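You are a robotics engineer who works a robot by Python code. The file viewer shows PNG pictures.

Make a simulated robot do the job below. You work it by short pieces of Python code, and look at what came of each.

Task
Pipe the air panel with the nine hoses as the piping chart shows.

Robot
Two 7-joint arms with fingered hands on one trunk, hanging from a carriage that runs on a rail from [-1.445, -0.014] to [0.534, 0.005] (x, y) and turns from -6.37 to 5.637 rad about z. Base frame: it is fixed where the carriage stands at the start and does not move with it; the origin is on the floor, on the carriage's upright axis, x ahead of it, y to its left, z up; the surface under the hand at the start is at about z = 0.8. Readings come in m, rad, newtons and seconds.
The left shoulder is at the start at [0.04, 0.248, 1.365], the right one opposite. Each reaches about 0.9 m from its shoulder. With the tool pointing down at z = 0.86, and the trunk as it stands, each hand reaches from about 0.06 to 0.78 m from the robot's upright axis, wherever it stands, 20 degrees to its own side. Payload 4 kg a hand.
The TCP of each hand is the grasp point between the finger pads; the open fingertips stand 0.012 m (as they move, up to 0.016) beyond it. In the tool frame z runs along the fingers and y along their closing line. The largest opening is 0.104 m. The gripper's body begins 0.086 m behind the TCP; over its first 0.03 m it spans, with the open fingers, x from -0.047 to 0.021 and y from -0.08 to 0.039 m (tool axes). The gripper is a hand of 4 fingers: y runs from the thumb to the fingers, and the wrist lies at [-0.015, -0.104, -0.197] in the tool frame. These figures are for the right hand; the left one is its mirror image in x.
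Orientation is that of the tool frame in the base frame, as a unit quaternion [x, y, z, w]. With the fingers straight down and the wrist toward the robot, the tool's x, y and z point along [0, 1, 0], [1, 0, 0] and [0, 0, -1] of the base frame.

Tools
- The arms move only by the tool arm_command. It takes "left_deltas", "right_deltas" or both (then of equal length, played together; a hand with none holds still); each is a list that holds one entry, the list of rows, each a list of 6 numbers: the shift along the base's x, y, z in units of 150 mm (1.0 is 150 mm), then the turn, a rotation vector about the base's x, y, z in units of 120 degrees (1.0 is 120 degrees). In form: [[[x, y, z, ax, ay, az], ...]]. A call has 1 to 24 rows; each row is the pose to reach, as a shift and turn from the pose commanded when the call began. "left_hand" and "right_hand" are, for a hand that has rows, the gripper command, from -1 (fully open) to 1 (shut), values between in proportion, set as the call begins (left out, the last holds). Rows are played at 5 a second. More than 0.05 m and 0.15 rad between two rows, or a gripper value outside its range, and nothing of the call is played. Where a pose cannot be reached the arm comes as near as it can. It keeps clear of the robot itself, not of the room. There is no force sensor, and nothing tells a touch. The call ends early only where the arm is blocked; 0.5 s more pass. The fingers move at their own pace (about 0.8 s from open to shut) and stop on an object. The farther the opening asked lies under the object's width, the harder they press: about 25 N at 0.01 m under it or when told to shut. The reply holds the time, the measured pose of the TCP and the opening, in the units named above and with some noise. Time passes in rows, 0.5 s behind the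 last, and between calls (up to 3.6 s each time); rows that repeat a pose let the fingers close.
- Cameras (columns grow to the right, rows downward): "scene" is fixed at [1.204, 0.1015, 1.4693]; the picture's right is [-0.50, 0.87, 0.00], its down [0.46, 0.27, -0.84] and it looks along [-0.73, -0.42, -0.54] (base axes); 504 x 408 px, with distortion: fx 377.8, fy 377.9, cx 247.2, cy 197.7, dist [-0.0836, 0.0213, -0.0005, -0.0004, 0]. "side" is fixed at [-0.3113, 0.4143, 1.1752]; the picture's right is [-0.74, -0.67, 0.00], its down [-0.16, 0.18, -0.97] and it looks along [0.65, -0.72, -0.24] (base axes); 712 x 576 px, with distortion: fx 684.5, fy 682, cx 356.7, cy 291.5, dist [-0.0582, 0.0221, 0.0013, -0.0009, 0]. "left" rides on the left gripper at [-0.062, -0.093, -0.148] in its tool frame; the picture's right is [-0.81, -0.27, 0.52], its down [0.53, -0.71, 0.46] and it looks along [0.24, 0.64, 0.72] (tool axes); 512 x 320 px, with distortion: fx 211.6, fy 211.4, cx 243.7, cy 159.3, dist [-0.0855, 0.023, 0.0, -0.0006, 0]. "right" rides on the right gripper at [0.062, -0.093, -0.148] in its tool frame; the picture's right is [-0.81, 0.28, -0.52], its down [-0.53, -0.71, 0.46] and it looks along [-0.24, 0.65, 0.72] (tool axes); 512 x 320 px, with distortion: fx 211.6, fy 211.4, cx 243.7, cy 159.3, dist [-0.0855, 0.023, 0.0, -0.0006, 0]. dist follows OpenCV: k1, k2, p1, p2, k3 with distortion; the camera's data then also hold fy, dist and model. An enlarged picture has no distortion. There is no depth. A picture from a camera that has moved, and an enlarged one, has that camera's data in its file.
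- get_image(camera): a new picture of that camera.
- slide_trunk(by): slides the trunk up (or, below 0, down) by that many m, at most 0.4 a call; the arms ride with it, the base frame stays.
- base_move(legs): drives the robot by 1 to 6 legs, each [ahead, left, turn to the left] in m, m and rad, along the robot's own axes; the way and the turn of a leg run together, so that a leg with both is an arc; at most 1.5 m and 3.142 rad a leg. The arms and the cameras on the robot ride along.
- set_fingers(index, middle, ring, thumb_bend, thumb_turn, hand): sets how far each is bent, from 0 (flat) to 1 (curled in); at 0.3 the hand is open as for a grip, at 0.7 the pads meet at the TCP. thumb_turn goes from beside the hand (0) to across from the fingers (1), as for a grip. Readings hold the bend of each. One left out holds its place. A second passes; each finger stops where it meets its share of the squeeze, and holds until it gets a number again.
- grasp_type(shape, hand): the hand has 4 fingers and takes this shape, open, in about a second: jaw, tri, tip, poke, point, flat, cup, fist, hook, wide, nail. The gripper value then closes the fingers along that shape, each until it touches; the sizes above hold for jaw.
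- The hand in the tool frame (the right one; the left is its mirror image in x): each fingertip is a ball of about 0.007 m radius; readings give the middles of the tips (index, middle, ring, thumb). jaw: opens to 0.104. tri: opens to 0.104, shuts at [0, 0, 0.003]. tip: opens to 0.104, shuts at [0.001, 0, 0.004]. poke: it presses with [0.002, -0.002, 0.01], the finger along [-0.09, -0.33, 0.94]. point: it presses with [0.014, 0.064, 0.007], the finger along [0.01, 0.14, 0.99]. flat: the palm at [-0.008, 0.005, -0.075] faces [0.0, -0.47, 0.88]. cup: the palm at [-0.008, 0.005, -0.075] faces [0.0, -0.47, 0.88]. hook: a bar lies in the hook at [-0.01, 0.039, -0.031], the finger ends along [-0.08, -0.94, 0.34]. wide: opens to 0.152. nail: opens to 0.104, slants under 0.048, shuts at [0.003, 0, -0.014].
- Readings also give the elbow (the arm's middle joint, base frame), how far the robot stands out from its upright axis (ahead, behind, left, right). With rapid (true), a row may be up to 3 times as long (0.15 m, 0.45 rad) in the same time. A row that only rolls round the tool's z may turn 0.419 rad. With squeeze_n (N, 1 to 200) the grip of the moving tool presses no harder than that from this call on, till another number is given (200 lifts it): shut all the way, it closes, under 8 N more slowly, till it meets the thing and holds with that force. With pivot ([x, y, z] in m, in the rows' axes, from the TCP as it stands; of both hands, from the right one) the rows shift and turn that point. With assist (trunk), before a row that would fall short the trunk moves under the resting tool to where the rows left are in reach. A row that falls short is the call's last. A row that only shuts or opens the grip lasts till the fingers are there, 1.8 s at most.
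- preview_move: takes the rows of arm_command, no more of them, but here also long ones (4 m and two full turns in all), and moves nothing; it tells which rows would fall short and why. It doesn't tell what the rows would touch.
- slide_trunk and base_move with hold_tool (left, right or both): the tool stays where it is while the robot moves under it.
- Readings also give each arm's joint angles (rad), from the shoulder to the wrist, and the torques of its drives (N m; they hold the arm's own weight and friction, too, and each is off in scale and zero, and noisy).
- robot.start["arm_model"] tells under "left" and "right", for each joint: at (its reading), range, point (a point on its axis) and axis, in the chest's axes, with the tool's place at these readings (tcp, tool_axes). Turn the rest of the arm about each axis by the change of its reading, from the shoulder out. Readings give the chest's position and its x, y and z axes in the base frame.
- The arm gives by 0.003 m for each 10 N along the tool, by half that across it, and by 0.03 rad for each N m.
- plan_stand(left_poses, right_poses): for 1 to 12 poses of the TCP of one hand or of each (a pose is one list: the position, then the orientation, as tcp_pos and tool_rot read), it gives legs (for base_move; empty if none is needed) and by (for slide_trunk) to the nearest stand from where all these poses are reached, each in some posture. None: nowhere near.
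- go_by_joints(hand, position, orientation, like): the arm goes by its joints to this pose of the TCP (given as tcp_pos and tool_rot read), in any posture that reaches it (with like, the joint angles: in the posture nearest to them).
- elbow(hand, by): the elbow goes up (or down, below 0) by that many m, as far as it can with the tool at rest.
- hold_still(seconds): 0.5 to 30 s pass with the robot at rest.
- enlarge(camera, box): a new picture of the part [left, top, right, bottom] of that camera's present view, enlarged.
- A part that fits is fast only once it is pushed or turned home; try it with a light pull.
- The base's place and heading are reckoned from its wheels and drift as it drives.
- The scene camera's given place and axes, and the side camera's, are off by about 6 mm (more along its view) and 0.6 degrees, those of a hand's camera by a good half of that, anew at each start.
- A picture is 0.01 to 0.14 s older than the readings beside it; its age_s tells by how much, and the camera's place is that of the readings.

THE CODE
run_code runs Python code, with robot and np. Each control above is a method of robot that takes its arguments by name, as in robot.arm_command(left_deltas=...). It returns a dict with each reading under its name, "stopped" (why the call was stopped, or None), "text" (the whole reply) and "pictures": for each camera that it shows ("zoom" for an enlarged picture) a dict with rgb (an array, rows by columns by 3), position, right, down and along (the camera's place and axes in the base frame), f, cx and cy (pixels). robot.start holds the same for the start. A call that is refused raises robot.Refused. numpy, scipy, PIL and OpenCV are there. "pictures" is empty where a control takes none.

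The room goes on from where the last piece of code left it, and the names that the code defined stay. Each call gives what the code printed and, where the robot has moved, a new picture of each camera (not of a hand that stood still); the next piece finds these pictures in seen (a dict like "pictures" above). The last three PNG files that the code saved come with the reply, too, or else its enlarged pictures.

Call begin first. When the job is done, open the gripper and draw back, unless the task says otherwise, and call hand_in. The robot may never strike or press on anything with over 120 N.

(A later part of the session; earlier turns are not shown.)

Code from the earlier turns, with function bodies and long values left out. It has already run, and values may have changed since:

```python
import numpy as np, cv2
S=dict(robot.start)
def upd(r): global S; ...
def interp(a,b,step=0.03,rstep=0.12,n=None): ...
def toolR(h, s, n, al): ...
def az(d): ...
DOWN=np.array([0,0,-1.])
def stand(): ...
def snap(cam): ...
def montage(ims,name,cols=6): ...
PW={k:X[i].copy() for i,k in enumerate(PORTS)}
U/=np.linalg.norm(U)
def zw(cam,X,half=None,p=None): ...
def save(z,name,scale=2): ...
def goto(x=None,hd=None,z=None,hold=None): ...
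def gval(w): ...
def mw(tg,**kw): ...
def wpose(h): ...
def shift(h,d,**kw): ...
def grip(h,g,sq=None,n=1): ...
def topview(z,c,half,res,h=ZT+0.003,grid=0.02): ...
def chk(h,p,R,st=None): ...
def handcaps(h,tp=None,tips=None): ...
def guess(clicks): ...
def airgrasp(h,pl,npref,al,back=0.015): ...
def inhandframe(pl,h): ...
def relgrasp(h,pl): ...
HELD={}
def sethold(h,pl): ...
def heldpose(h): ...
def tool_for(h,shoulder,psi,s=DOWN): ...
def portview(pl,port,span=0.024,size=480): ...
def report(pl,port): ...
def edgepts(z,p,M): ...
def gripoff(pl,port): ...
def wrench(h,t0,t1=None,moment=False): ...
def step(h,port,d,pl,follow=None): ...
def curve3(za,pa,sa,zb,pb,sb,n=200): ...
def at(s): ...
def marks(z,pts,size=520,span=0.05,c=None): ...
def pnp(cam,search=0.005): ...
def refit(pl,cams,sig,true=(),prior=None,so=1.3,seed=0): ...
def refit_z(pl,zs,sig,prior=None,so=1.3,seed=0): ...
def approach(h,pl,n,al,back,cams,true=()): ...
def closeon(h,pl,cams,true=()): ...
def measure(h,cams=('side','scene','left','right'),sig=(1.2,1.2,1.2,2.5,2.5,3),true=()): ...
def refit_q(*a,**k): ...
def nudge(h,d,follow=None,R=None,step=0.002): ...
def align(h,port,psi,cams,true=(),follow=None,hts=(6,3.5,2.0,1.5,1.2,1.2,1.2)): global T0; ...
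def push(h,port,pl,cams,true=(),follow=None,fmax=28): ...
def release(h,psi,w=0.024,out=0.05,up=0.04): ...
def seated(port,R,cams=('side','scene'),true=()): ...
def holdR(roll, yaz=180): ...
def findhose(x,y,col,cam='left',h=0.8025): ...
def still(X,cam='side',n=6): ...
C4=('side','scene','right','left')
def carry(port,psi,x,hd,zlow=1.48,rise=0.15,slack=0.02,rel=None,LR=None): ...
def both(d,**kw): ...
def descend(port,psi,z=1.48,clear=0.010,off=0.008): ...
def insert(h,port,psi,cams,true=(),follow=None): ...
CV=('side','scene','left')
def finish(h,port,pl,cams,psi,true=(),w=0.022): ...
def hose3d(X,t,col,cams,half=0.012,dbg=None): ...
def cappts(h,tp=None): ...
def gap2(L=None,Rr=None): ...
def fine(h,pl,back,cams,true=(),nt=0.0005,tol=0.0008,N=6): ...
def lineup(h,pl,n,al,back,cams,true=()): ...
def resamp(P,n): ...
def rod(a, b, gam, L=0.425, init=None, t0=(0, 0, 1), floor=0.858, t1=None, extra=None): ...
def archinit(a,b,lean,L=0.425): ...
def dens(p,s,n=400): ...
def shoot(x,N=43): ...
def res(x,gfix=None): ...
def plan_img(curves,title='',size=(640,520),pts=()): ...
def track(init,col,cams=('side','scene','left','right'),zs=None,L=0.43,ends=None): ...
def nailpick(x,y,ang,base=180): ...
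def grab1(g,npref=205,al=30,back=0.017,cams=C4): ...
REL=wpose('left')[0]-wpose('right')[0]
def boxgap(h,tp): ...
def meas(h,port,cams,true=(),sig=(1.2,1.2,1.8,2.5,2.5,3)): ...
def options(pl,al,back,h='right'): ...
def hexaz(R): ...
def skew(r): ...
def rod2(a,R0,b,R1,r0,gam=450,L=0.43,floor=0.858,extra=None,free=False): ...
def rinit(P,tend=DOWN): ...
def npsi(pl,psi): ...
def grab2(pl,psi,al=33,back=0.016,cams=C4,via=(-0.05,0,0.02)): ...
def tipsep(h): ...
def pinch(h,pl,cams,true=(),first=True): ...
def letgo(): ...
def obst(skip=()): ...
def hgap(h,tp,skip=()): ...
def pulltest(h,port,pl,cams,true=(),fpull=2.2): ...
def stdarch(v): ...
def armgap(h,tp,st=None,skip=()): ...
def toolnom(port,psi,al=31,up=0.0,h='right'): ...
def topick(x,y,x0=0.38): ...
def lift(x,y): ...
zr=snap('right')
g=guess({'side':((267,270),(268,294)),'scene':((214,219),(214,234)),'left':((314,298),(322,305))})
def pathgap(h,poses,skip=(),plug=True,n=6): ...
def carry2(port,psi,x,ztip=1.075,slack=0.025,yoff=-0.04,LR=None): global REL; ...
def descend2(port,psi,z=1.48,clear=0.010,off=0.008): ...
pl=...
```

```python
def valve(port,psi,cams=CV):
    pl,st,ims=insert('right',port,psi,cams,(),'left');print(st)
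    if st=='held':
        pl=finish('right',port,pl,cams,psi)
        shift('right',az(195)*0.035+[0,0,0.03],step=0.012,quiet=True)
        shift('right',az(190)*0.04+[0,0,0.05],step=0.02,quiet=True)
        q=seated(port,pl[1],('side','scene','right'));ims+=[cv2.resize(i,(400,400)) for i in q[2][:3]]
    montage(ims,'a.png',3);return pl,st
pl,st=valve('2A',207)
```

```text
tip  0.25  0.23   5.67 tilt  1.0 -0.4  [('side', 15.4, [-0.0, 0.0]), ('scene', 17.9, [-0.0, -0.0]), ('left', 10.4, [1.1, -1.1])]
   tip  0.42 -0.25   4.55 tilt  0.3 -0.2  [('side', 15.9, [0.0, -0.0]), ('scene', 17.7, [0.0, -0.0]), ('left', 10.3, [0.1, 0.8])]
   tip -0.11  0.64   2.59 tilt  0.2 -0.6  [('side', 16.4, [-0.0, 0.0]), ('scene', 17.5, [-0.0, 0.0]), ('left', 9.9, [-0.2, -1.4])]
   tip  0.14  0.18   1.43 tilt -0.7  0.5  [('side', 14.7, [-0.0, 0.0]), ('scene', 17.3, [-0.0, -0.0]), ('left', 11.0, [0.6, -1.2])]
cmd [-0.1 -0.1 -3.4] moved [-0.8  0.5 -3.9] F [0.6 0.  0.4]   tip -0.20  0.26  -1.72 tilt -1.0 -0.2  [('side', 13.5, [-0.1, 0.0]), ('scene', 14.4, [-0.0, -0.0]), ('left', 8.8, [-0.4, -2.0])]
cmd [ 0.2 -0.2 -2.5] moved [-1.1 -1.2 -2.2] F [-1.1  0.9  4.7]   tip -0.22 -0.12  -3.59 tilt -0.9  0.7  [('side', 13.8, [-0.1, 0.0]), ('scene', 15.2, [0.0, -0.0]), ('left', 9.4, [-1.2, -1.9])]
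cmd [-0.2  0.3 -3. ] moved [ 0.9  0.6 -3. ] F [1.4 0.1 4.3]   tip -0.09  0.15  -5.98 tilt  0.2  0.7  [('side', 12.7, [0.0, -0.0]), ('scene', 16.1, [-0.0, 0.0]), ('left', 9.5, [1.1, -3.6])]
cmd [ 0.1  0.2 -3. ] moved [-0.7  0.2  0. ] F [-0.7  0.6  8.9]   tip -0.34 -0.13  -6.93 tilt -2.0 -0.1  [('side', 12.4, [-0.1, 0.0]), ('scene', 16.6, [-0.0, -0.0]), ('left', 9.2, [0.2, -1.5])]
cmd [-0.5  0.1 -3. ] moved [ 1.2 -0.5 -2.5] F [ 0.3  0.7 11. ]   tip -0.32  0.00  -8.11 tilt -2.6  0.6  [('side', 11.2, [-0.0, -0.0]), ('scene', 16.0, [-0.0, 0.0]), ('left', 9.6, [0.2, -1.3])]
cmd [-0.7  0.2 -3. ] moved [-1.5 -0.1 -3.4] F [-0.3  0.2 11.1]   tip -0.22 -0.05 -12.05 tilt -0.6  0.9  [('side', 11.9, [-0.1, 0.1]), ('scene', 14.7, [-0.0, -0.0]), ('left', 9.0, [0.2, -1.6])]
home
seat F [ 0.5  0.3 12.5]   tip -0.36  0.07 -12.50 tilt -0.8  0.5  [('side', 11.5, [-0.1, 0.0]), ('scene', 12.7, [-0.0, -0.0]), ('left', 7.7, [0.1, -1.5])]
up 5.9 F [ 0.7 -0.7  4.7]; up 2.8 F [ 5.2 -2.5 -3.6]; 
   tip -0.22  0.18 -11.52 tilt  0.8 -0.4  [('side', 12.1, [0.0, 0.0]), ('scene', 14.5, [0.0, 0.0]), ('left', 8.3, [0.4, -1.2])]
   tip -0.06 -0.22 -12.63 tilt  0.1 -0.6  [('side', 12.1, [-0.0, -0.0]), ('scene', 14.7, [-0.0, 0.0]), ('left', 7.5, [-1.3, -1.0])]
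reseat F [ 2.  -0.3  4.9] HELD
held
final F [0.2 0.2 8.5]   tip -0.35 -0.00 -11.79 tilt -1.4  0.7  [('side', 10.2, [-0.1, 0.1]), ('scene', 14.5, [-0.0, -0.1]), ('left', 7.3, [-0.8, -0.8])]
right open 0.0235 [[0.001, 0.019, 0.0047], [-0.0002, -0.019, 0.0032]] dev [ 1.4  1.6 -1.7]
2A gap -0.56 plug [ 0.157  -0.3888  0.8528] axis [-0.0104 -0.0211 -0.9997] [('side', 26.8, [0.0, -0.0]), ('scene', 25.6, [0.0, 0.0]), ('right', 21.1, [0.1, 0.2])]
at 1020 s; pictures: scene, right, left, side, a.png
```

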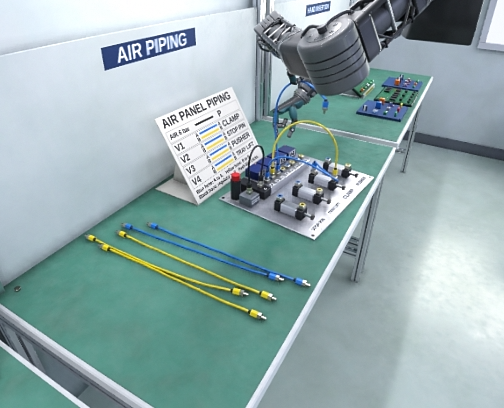

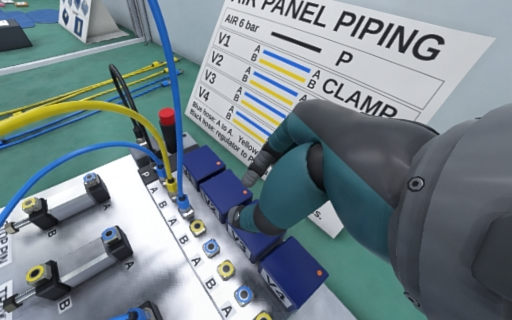

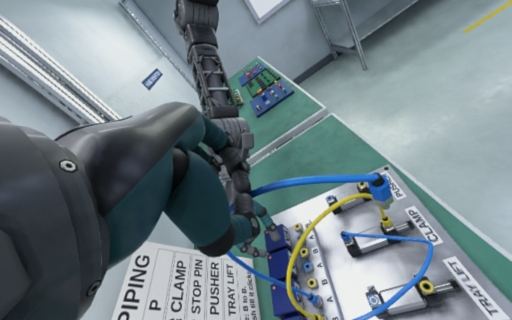

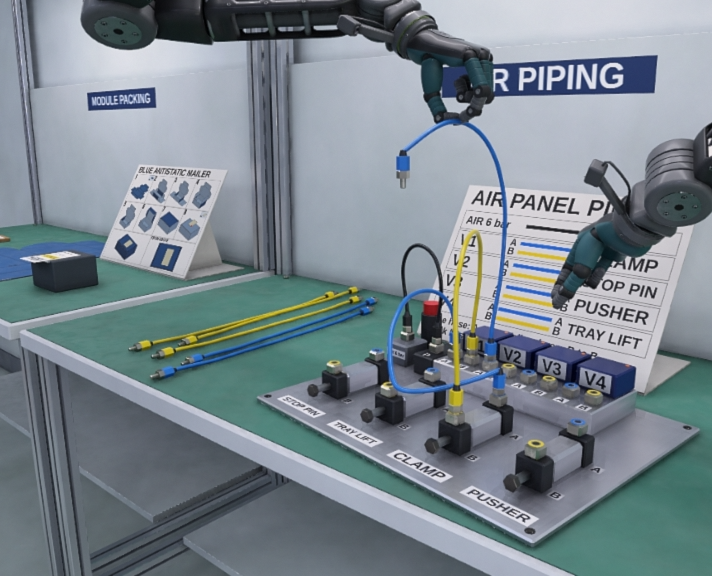

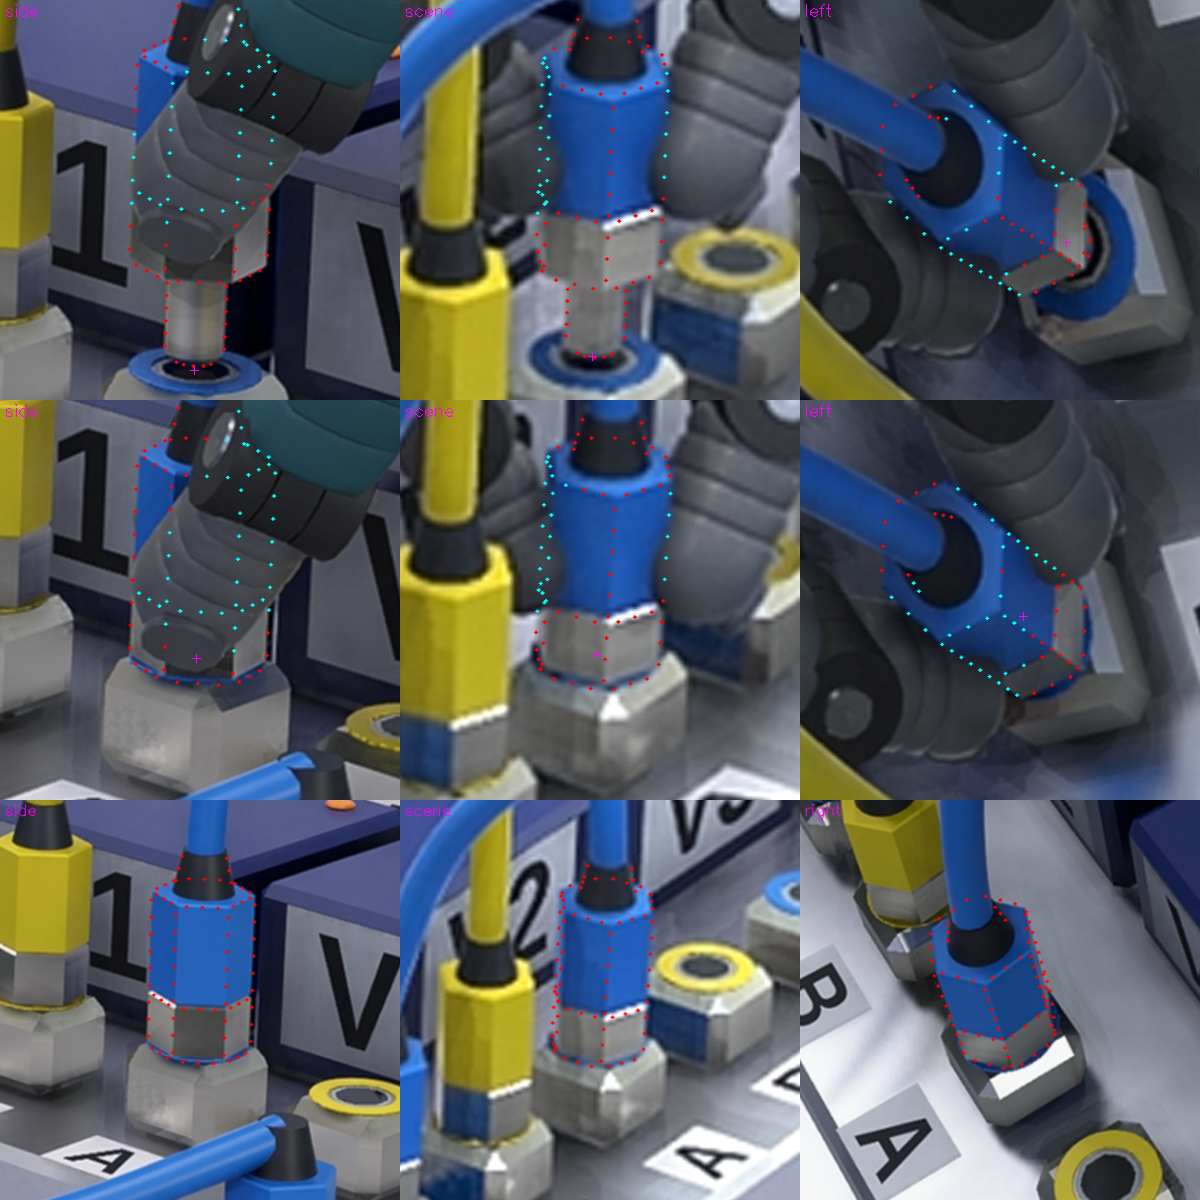

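```python
Lp=(np.array([0.24,-0.36,1.15]),holdR(15,168))
def RP(p,psi,al=33): return (np.array(p,float),toolR('right',DOWN,az(psi),al))
print(wpose('left')[0],wpose('right')[0],stand())
for st in((0.04,-85,1.48),(0.04,-85,1.56),(0.2,-85,1.56),(0.25,-85,1.56),(0.25,-85,1.5)): print(st,armgap('left',Lp,st))
print(armgap('right',RP((0.05,-0.41,1.10),207)))
print(armgap('right',RP((-0.02,-0.28,1.15),175),(0.04,-85,1.56)),gap2(Lp,RP((0.15,-0.28,1.15),175)))
for psi in(140,160,180,200): print(psi,armgap('right',RP((0.262,-0.265,1.10),psi),(0.22,-85,1.56)),gap2(Lp,RP((0.262,-0.265,1.10),psi)),hgap('right',RP((0.23,-0.265,1.10),psi)))
for z in(1.56,1.5): print(armgap('right',toolnom('SA',120),(0.22,-85,z)))
print(pathgap('right',[wpose('right'),RP((0.05,-0.41,1.10),207)],plug=False))
```

```text
[ 0.1687 -0.3273  1.1752] [ 0.0722 -0.4088  0.9574] (0.0425, np.float64(-85.45760399148526), 1.4781)
(0.04, -85, 1.48) ('err 0.000 margin 0.57 forearm 282 hoseP', [0.4, 1.0, -0.7, 1.9, 1.9, -1.3, -1.3])
(0.04, -85, 1.56) ('err 0.000 margin 0.72 forearm 282 hoseP', [0.4, 0.9, -0.7, 1.8, 1.8, -1.3, -1.4])
(0.2, -85, 1.56) ('err 0.000 margin 0.70 forearm 282 hoseP', [0.5, 0.6, -1.0, 1.8, 1.6, -1.1, -1.1])
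(0.25, -85, 1.56) ('err 0.000 margin 0.74 forearm 282 hoseP', [0.6, 0.5, -1.1, 1.8, 1.5, -1.1, -1.0])
(0.25, -85, 1.5) ('err 0.000 margin 0.63 forearm 282 hoseP', [0.7, 0.6, -1.1, 1.9, 1.5, -1.1, -0.9])
('err 0.000 margin 0.43 forearm 277 hose1B', [0.7, 0.9, -1.2, 2.1, 0.8, -0.7, 1.0])
('err 0.000 margin 0.05 forearm 331 hose1B', [-0.3, 1.0, -0.9, 2.5, -0.4, -0.9, 1.8]) 0.0789737108558112
140 ('err 0.000 margin 0.46 forearm 240 hose1B', [-0.5, 0.2, -1.0, 2.1, -1.0, -1.3, 2.0]) 0.06467908959060086 {'hose1B': (78, 11), 'hose1A': (134, 0), 'hoseP': (161, 0)}
160 ('err 0.000 margin 0.35 forearm 215 hose1B', [-0.4, 0.4, -1.0, 2.2, -0.8, -1.1, 1.8]) 0.05210608037617899 {'hose1B': (72, 11), 'hose1A': (133, 0), 'hoseP': (157, 0)}
180 ('err 0.000 margin 0.30 forearm 192 hose1B', [-0.2, 0.6, -1.0, 2.2, -0.4, -0.9, 1.6]) 0.036195855865064984 {'hose1B': (70, 11), 'hose1A': (133, 0), 'hoseP': (155, 0)}
200 ('err 0.000 margin 0.32 forearm 174 hose1B', [0.1, 0.7, -1.1, 2.2, -0.0, -0.7, 1.3]) 0.017579522791151755 {'hose1B': (75, 11), 'hose1A': (134, 0), 'hoseP': (156, 0)}
('err 0.000 margin 0.17 forearm 128 hose1A', [-0.1, -0.2, -0.9, 0.9, -1.1, -1.2, 2.8])
('err 0.000 margin 0.24 forearm 127 hose1A', [-0.2, -0.2, -0.9, 1.2, -1.1, -1.3, 2.6])
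(95, 'hose1B', 'part', 0, 'leg', 0)
at 1020 s; pictures: none, as the robot has not moved
```

```python
mw({'right':RP((0.04,-0.41,1.08),205)},step=0.025,quiet=True)
mw({'left':Lp},step=0.008,rstep=0.04)
goto(z=1.55,hold='left');print(wpose('left')[0],wpose('right')[0])
mw({'right':RP((0.0,-0.30,1.14),172)},step=0.025,rstep=0.1)
goto(0.15,hold='left');print(wpose('left')[0],wpose('right')[0],gap2())
upd(robot.hold_still(seconds=6))
```

```text
left at [ 0.2412 -0.3599  1.1491] err mm [ 0.5  0.4 -0.5] deg [0.03 0.28 0.2 ] open 0.0001
stand [  0.0419 -85.4576   1.5487] [0.0448, 0.0038, -1.494]
[ 0.2405 -0.3597  1.1493] [ 0.0411 -0.4099  1.1511]
right at [-0.0016 -0.3012  1.1397] err mm [-2.3 -0.9  0.1] deg [-0.17 -0.19  0.05] open 0.0234
stand [  0.1513 -85.5494   1.5533] [0.147, 0.0, -1.496]
[ 0.2395 -0.3597  1.1483] [ 0.1073 -0.2983  1.1405] 0.10954357488412804
at 1037 s; pictures: scene, right, left, side
```

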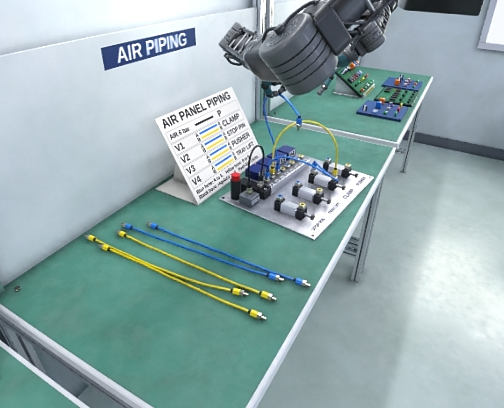

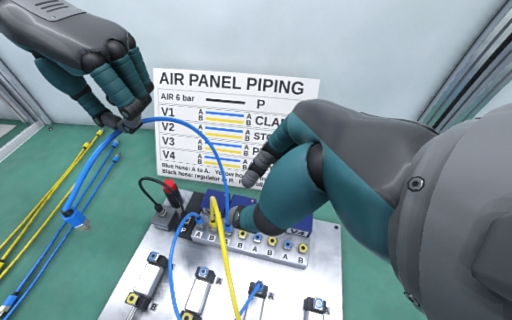

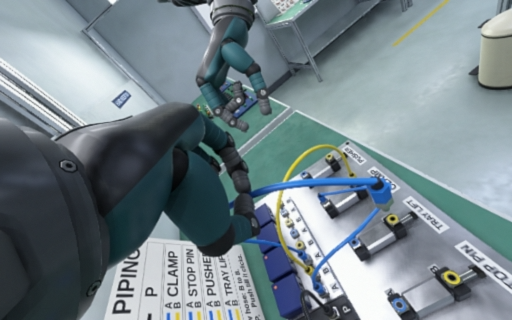

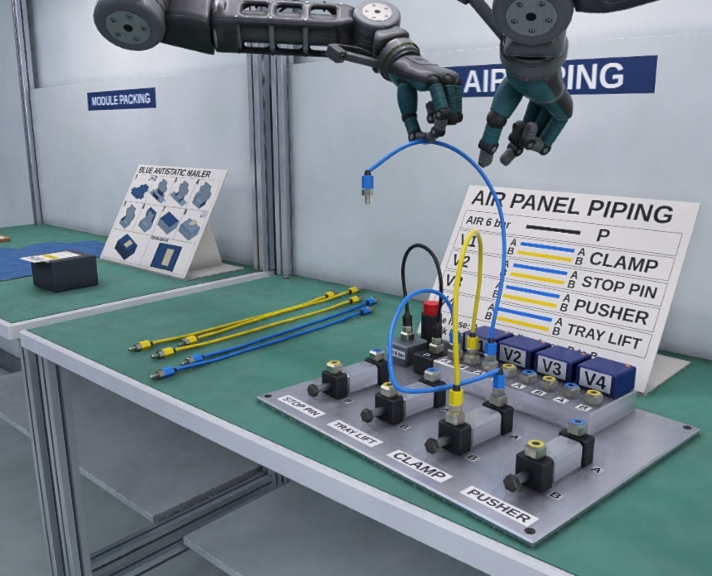

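```python
g=guess({'side':((367,171),(367,204)),'scene':((299,118),(299,131)),'right':((68,212),(88,230))})
still(g[0])
pl=refit(g,C4,(3,3,3,5,5,25));montage(pl[2],'a.png',4)
options(pl,33,0.017)
```

```text
guess [ 0.2852 -0.2702  1.0731] [-0.0308  0.0492 -0.9983] 0.04026358868618557 [0.0033 0.0024 0.0014 0.0006 0.0004 0.0005]
motion px 22
plug [ 0.2856 -0.2724  1.085 ] axis [-0.0055  0.0006 -1.    ] [('side', 35.2, [-0.1, 0.0]), ('scene', 30.6, [-0.1, 0.0]), ('right', 22.6, [-0.8, 0.6]), ('left', 20.1, [-1.1, -2.2])]
psi 100 gap 0.062 right [-0.3  -0.4  -1.03  1.42 -1.29 -1.81  2.54] err 0.0046 margin 0.0 elbow [0.05 0.02 1.27]
psi 220 gap -0.009 right [ 0.39  0.51 -1.29  1.99  0.44 -0.76  0.92] err 0.0 margin 0.53 elbow [-0.22 -0.19  1.28]
psi 160 gap 0.045 right [-0.27  0.12 -1.09  1.97 -0.83 -1.2   1.76] err 0.0 margin 0.53 elbow [-0.11  0.01  1.24]
at 1039 s; pictures: scene, side, a.png
```

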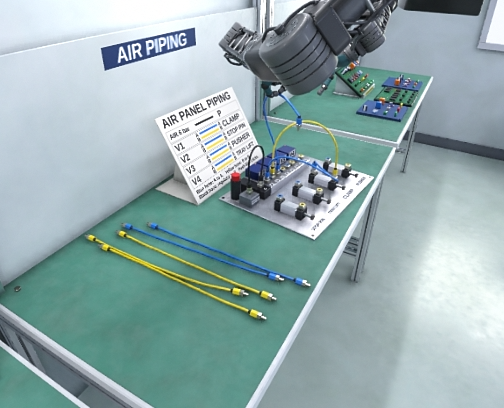

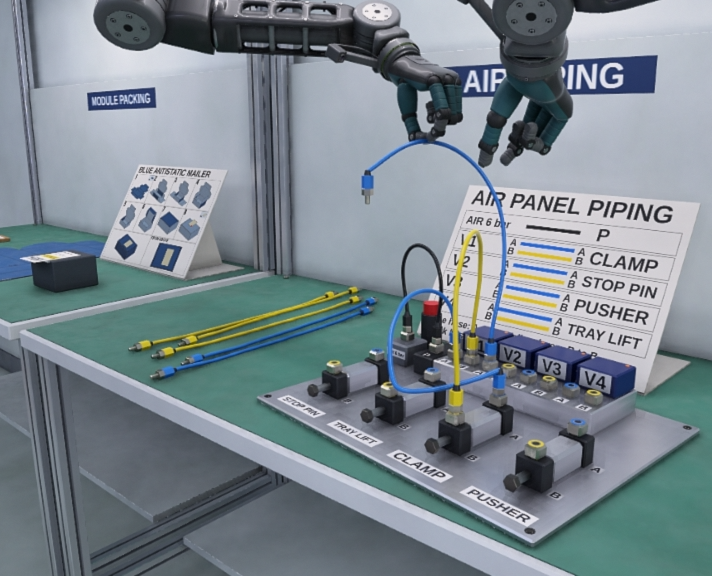

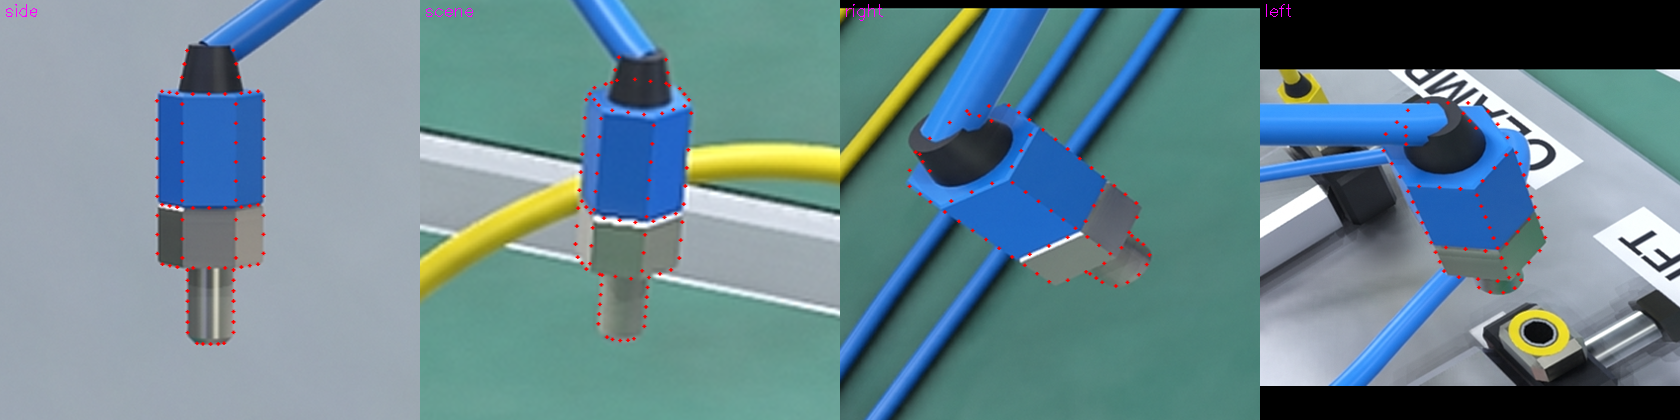

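```python
pl,ok=grab2(pl,160,33,0.017,via=(-0.05,0.015,0.02))
if ok: i1=list(pl[2]);montage(i1+letgo(),'a.png',4)
```

```text
gap 0.04498664297002009 0.05660525476400994
right at [ 0.2526 -0.2596  1.106 ] err mm [0.8 0.3 1.4] deg [ 0.04 -0.15  0.06] open 0.0247
plug [ 0.2861 -0.2727  1.0848] axis [ 0.0062 -0.0188 -0.9998] [('side', 13.6, [-0.0, 0.1]), ('scene', 29.5, [0.0, -0.2]), ('right', 18.6, [-1.1, -2.0]), ('left', 18.2, [-2.2, -3.5])]
plug [ 0.2854 -0.2722  1.085 ] axis [ 0.0049 -0.0053 -1.    ] [('side', 22.0, [-0.1, 0.0]), ('scene', 29.2, [-0.1, -0.0]), ('right', 15.8, [0.1, 0.6]), ('left', 21.0, [-1.4, -2.3])]
plug [ 0.2851 -0.2716  1.0848] axis [ 0.0068  0.0211 -0.9998] [('side', 35.3, [-0.0, 0.0]), ('scene', 30.4, [-0.1, 0.0]), ('right', 16.8, [0.3, -0.7]), ('left', 21.8, [-1.0, -2.0])]
pinch centre rel. shoulder: back 16.8 n 1.0 y -2.7 | alpha 33.7 skew -1.6 roll 0.1
cmd [-0.3 -1.6 -0. ] moved [ 0.3 -0.4 -0.3]
pinch centre rel. shoulder: back 17.3 n 0.7 y -1.7 | alpha 33.3 skew -0.3 roll -0.4
right open 0.0085 [[0.0012, 0.0119, 0.004], [-0.0004, -0.0135, 0.0022]] dev [ 0.1 -0.2  0. ]
right open 0.0081 [[0.0011, 0.0108, 0.0036], [0.0002, -0.0114, 0.003]] dev [0. 0. 0.]
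right open 0.0065 [[0.0005, 0.0099, 0.0041], [-0.0014, -0.0108, 0.0028]] dev [ 0.  -0.1  0.1]
plug [ 0.2855 -0.2705  1.0854] axis [ 0.0147  0.0144 -0.9998] [('side', 18.3, [-0.0, 0.0]), ('scene', 21.1, [-0.1, 0.0]), ('right', 5.6, [-0.2, 0.9]), ('left', 10.4, [-1.3, -2.2])]
pinch centre rel. shoulder: back 16.7 n 1.1 y 0.6 | alpha 33.2 skew -1.3 roll 4.0
OK
left open 0.0497 [[-0.0011, 0.0321, -0.0136], [-0.0008, -0.0333, -0.0135]] dev [ 0.  -0.1  0.1]
at 1056 s; pictures: scene, right, left, side, a.png
```

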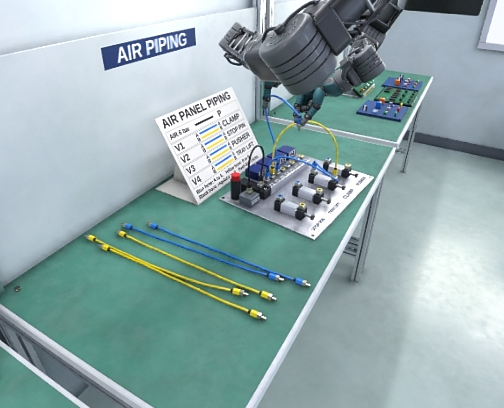

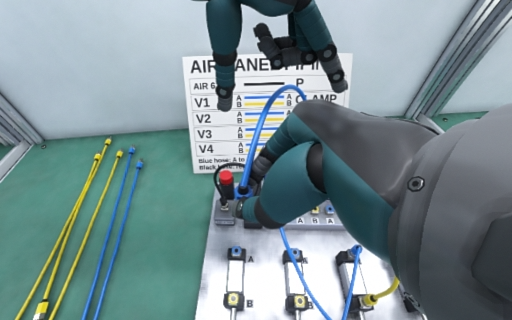

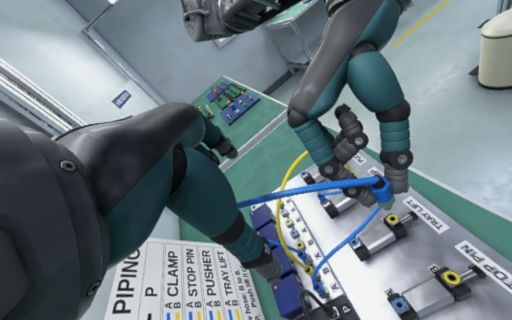

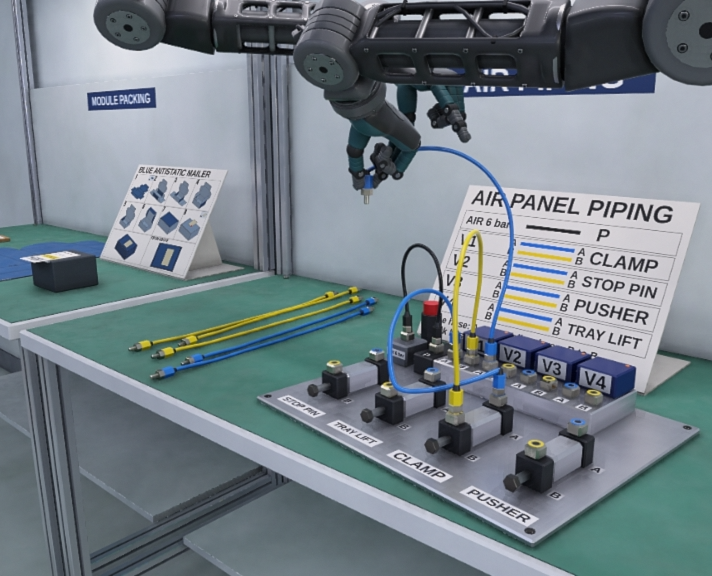

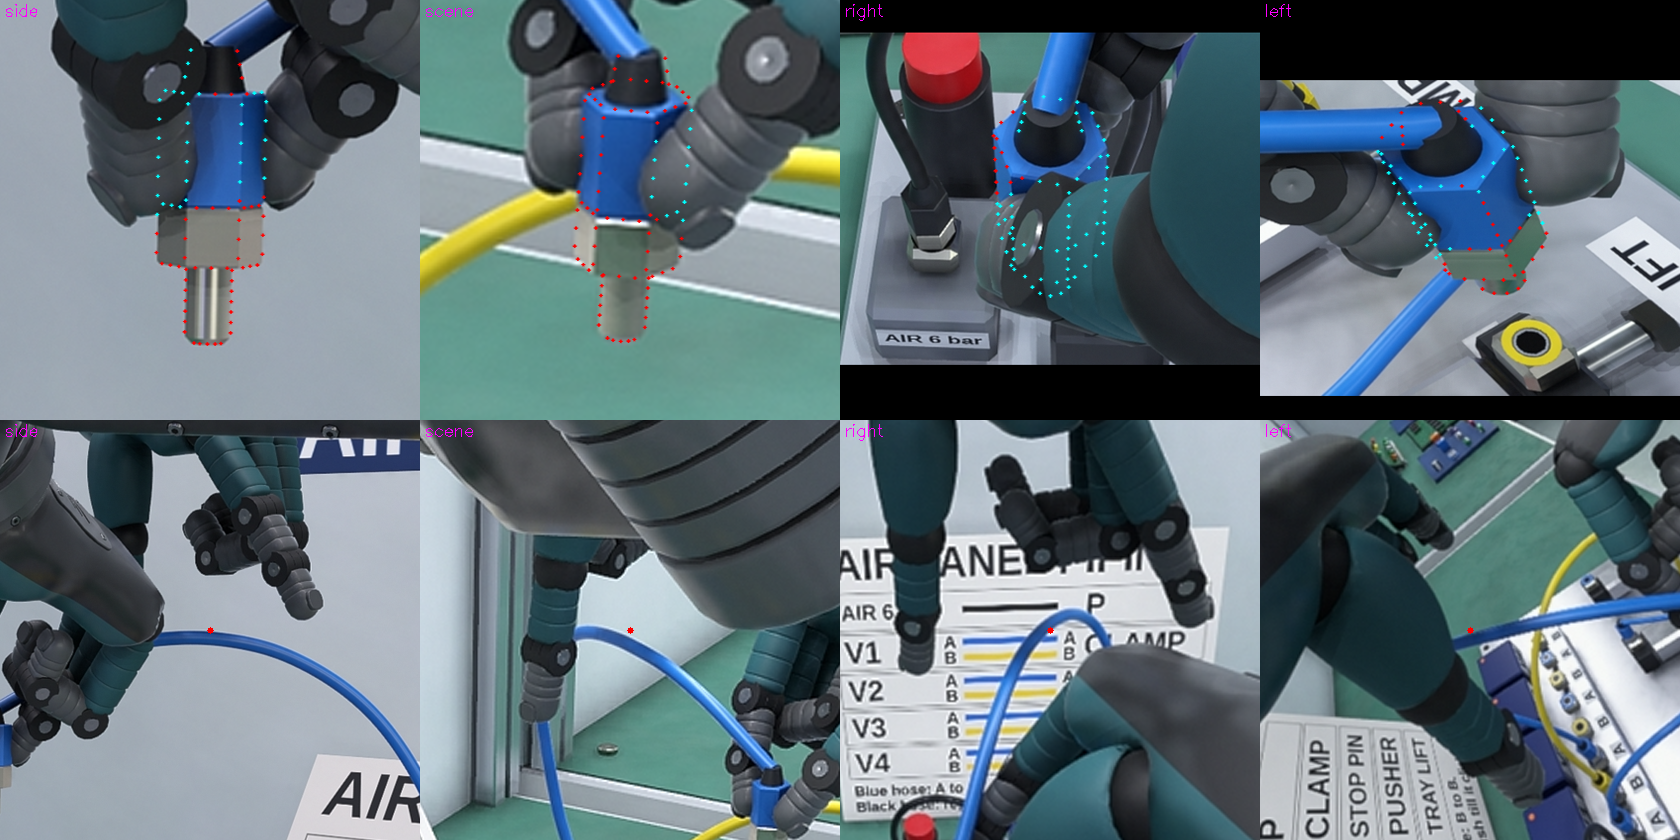

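```python
shift('left',[0.0,-0.01,0.06],step=0.012,quiet=True);grip('left',gval(0.03),200,n=3)
LO=(np.array([0.40,-0.44,1.19]),holdR(10,180));print(gap2(LO))
mw({'left':LO},step=0.025,quiet=True)
t1=tool_for('right',np.array([0.31,-0.30,1.0]),140);t2=tool_for('right',PW['SA']+[0,0,0.07],122);t3=tool_for('right',PW['SA']+[0,0,0.012],120)
print(pathgap('right',[wpose('right'),t1,t2,t3]))
mw({'right':t1},step=0.010,rstep=0.05,hold=3)
c=np.array([0.25,-0.35,1.0])
montage([marks(zw(k,c,half=hf),[c],span=0.16,size=640) for k,hf in(('side',170),('scene',80),('left',160))],'a.png',3)
```

```text
left open 0.0299 [[0.0001, 0.0227, 0.0044], [0.0, -0.0227, 0.0028]] dev [ 0.   0.  -0.3]
0.18244047418723247
(2, 'hose1A', 'part', 13, 'leg', 2)
right at [ 0.3088 -0.2979  1.0193] err mm [0.1 0.6 0.3] deg [0.23 0.24 0.1 ] open 0.0064
at 1067 s; pictures: scene, right, left, side, a.png
```

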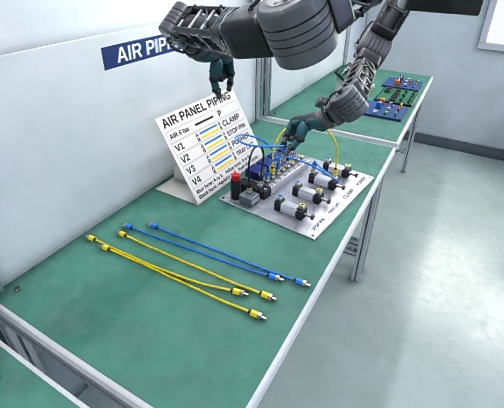

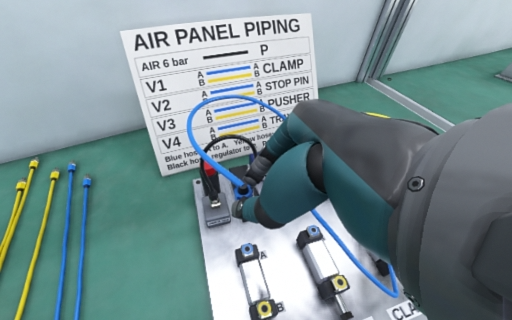

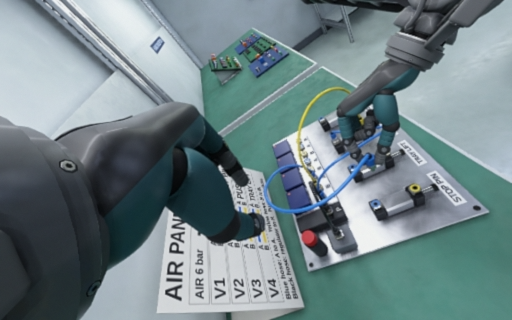

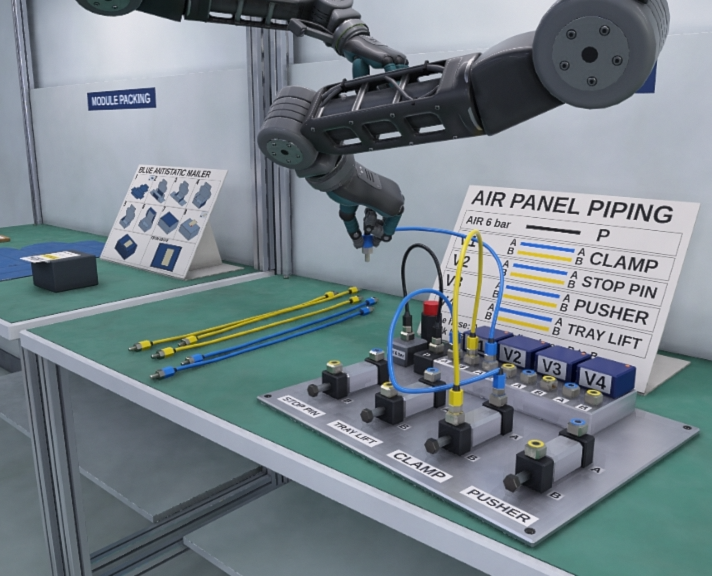

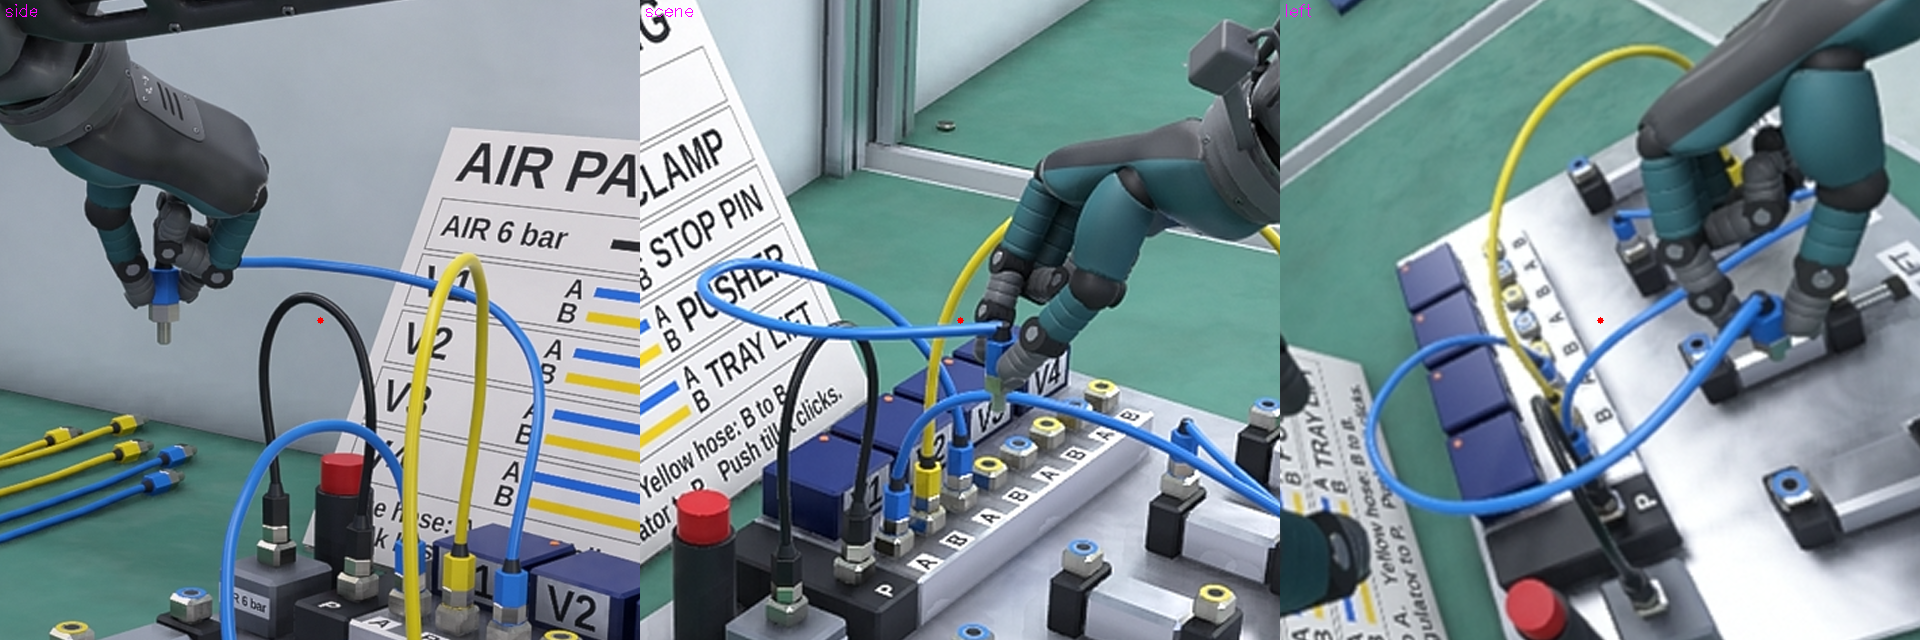

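```python
goto(0.26,z=1.50,hold='both');print(wpose('right')[0],wpose('left')[0])
t2=tool_for('right',PW['SA']+[0.005,0,0.07],120);t3=tool_for('right',PW['SA']+[0,0,0.022],118);print(armgap('right',t3),pathgap('right',[wpose('right'),t2,t3]))
mw({'right':t2},step=0.008,rstep=0.05,quiet=True)
mw({'right':t3,'left':(LO[0]+[0,0,-0.05],LO[1])},step=0.008,hold=1)
pl=measure('right',sig=(2,2,2,3,3,4));report(pl,'SA')
montage(portview(pl,'SA',size=420),'a.png',4)
```

```text
stand [  0.2596 -85.371    1.5013] [0.2616, 0.0027, -1.491]
[ 0.308  -0.2995  1.0199] [ 0.3989 -0.4399  1.1899]
('err 0.000 margin 0.33 forearm 140 hose1A', [-0.3, -0.1, -0.9, 1.4, -1.2, -1.3, 2.5]) (5, 'hose1A', 'part', 13, 'leg', 1)
right at [ 0.3003 -0.3077  0.8979] err mm [1.1 0.6 1.7] deg [0.   0.04 0.27] open 0.0064
left at [ 0.4009 -0.4412  1.1383] err mm [ 0.2 -0.9 -1.3] deg [ 0.16  0.07 -0.02] open 0.029
plug [ 0.3011 -0.3097  0.8764] axis [-0.0083  0.0034 -1.    ] [('side', 10.8, [0.0, 0.0]), ('scene', 15.2, [-0.1, -0.0]), ('left', 13.2, [0.5, -2.6]), ('right', 3.9, [0.7, -0.4])]
== tip-port mm x 1.32 y 0.75 z 9.27 | tilt x -0.5 y 0.2 deg | shoulder gap 21.27
at 1076 s; pictures: scene, right, left, side, a.png
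```

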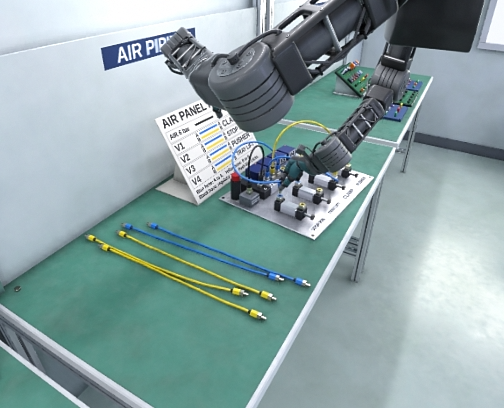

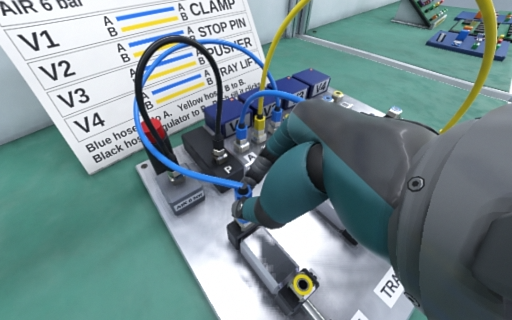

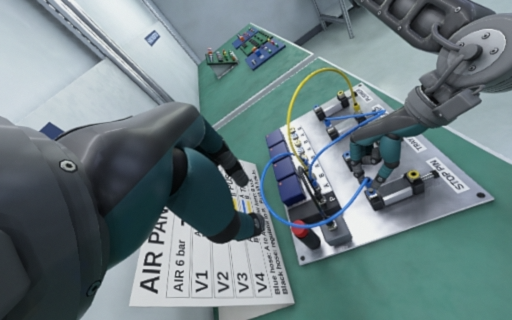

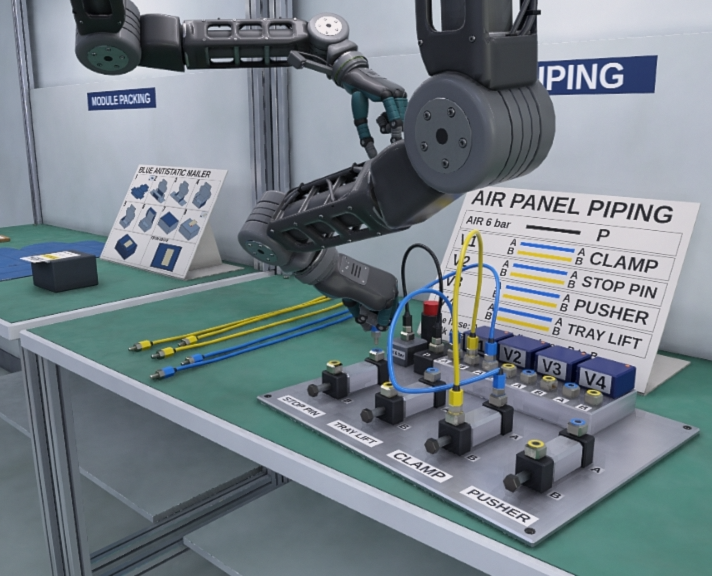

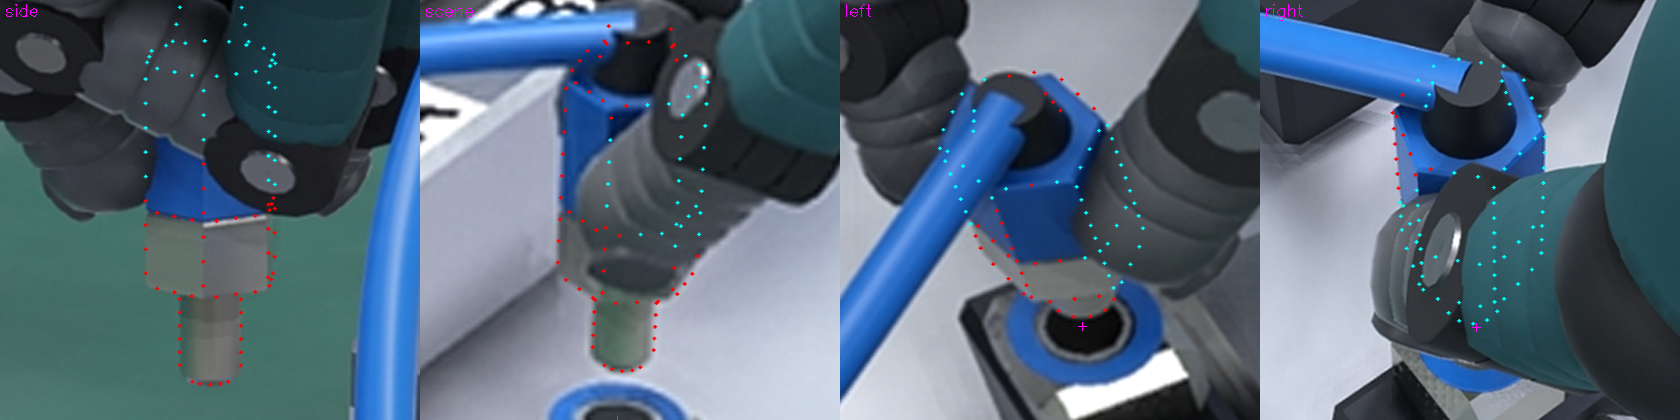

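```python
def cyl(port,psi,cams=CV,away=None,true=()):
    pl,st,ims=insert('right',port,psi,cams,true,None);print(st)
    if st=='held':
        pl=finish('right',port,pl,cams,psi,true)
        d=az(psi if away is None else away)
        shift('right',d*0.02+[0,0,0.04],step=0.010,quiet=True)
        q=seated(port,pl[1],('side','scene','left'));ims+=[cv2.resize(i,(400,400)) for i in q[2][:3]]
    montage(ims,'a.png',3);return pl,st
pl,st=cyl('SA',118,away=90)
```

```text
tip  0.40 -0.13   5.94 tilt  0.1  0.6  [('side', 10.9, [-0.0, 0.1]), ('scene', 15.0, [-0.1, -0.1]), ('left', 14.3, [0.8, -2.7])]
   tip -0.27  0.20   4.23 tilt  0.9 -0.5  [('side', 10.0, [-0.1, 0.1]), ('scene', 14.3, [-0.1, -0.1]), ('left', 14.3, [0.8, -2.3])]
   tip  0.62 -0.70   2.10 tilt  1.5 -0.7  [('side', 9.9, [-0.0, 0.0]), ('scene', 14.1, [-0.1, -0.0]), ('left', 14.1, [1.0, -2.0])]
   tip -0.14  0.51   0.91 tilt  1.7 -0.3  [('side', 9.2, [-0.0, 0.1]), ('scene', 13.9, [-0.1, -0.0]), ('left', 13.6, [1.0, -2.1])]
cmd [ 0.1 -0.4 -2.9] moved [ 1.7  0.  -2.5] F [1.3 0.1 0. ]   tip -0.21  0.56  -0.73 tilt  1.4 -0.2  [('side', 8.1, [-0.0, 0.1]), ('scene', 11.1, [-0.1, 0.0]), ('left', 15.0, [0.9, -1.9])]
cmd [ 0.2 -0.4 -2.5] moved [-0.7 -1.5 -1. ] F [ 0.3 -0.5  2.7]   tip  0.02  0.32  -2.71 tilt  1.0  0.2  [('side', 8.2, [-0.1, 0.1]), ('scene', 11.2, [-0.0, -0.0]), ('left', 12.3, [1.4, -1.6])]
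cmd [ 0.4 -0.2 -3. ] moved [ 0.9  1.2 -3.4] F [-0.1 -0.4  4.3]   tip  0.23  0.04  -5.27 tilt  0.6  0.5  [('side', 7.7, [-0.1, 0.1]), ('scene', 11.1, [-0.1, -0.1]), ('left', 13.1, [1.0, -1.6])]
cmd [ 0.1  0.2 -3. ] moved [-0.2 -0.9 -1.2] F [-0.4 -0.5  7.8]   tip  0.18  0.17  -6.40 tilt -0.3  1.7  [('side', 7.0, [-0.0, 0.0]), ('scene', 9.7, [-0.1, -0.0]), ('left', 11.8, [1.1, -1.9])]
cmd [-0.2  0.5 -3. ] moved [ 0.5  0.6 -2.2] F [-1.1  0.1 11.7]   tip  0.58 -0.25  -7.01 tilt  0.4 -0.2  [('side', 6.9, [-0.0, -0.0]), ('scene', 9.8, [-0.1, 0.0]), ('left', 10.5, [0.5, -0.9])]
cmd [-0.3  0.1 -3. ] moved [-1.9  0.4 -3.7] F [-1.1  1.  10.7]   tip  0.12  0.36 -11.82 tilt -1.5  1.8  [('side', 7.5, [0.0, -0.1]), ('scene', 11.2, [-0.0, 0.1]), ('left', 12.2, [1.0, -3.0])]
home
seat F [-0.5  0.3 12. ]   tip -0.32  0.26 -12.77 tilt -1.4  1.2  [('side', 5.6, [-0.0, -0.0]), ('scene', 11.3, [-0.0, 0.1]), ('left', 12.2, [0.9, -2.9])]
up 5.7 F [1.4 0.9 1.6]; up 1.5 F [ 1.4 -0.9 -2.2]; 
   tip  0.62 -0.59 -11.40 tilt  3.0 -2.7  [('side', 7.2, [-0.0, 0.0]), ('scene', 10.4, [-0.1, 0.0]), ('left', 13.8, [0.8, -1.8])]
   tip  0.28 -0.51 -11.49 tilt  1.5 -2.5  [('side', 7.0, [0.0, 0.0]), ('scene', 10.2, [-0.0, -0.0]), ('left', 12.1, [0.3, -1.5])]
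reseat F [0.7 0.1 4.3] HELD
held
final F [-1.  -0.4  9.4]   tip  0.20 -0.09 -11.52 tilt  1.0 -1.2  [('side', 7.7, [-0.0, 0.1]), ('scene', 10.0, [-0.1, -0.1]), ('left', 12.1, [0.9, -1.7])]
right open 0.0225 [[-0.0007, 0.0188, 0.0039], [0.0005, -0.02, 0.0026]] dev [-0.6 -0.4 -1.2]
SA gap -0.43 plug [ 0.2996 -0.3103  0.8547] axis [-0.0096 -0.0132 -0.9999] [('side', 25.7, [-0.1, 0.1]), ('scene', 24.4, [-0.1, -0.0]), ('left', 21.1, [0.5, -2.8])]
at 1092 s; pictures: scene, right, side, a.png
```

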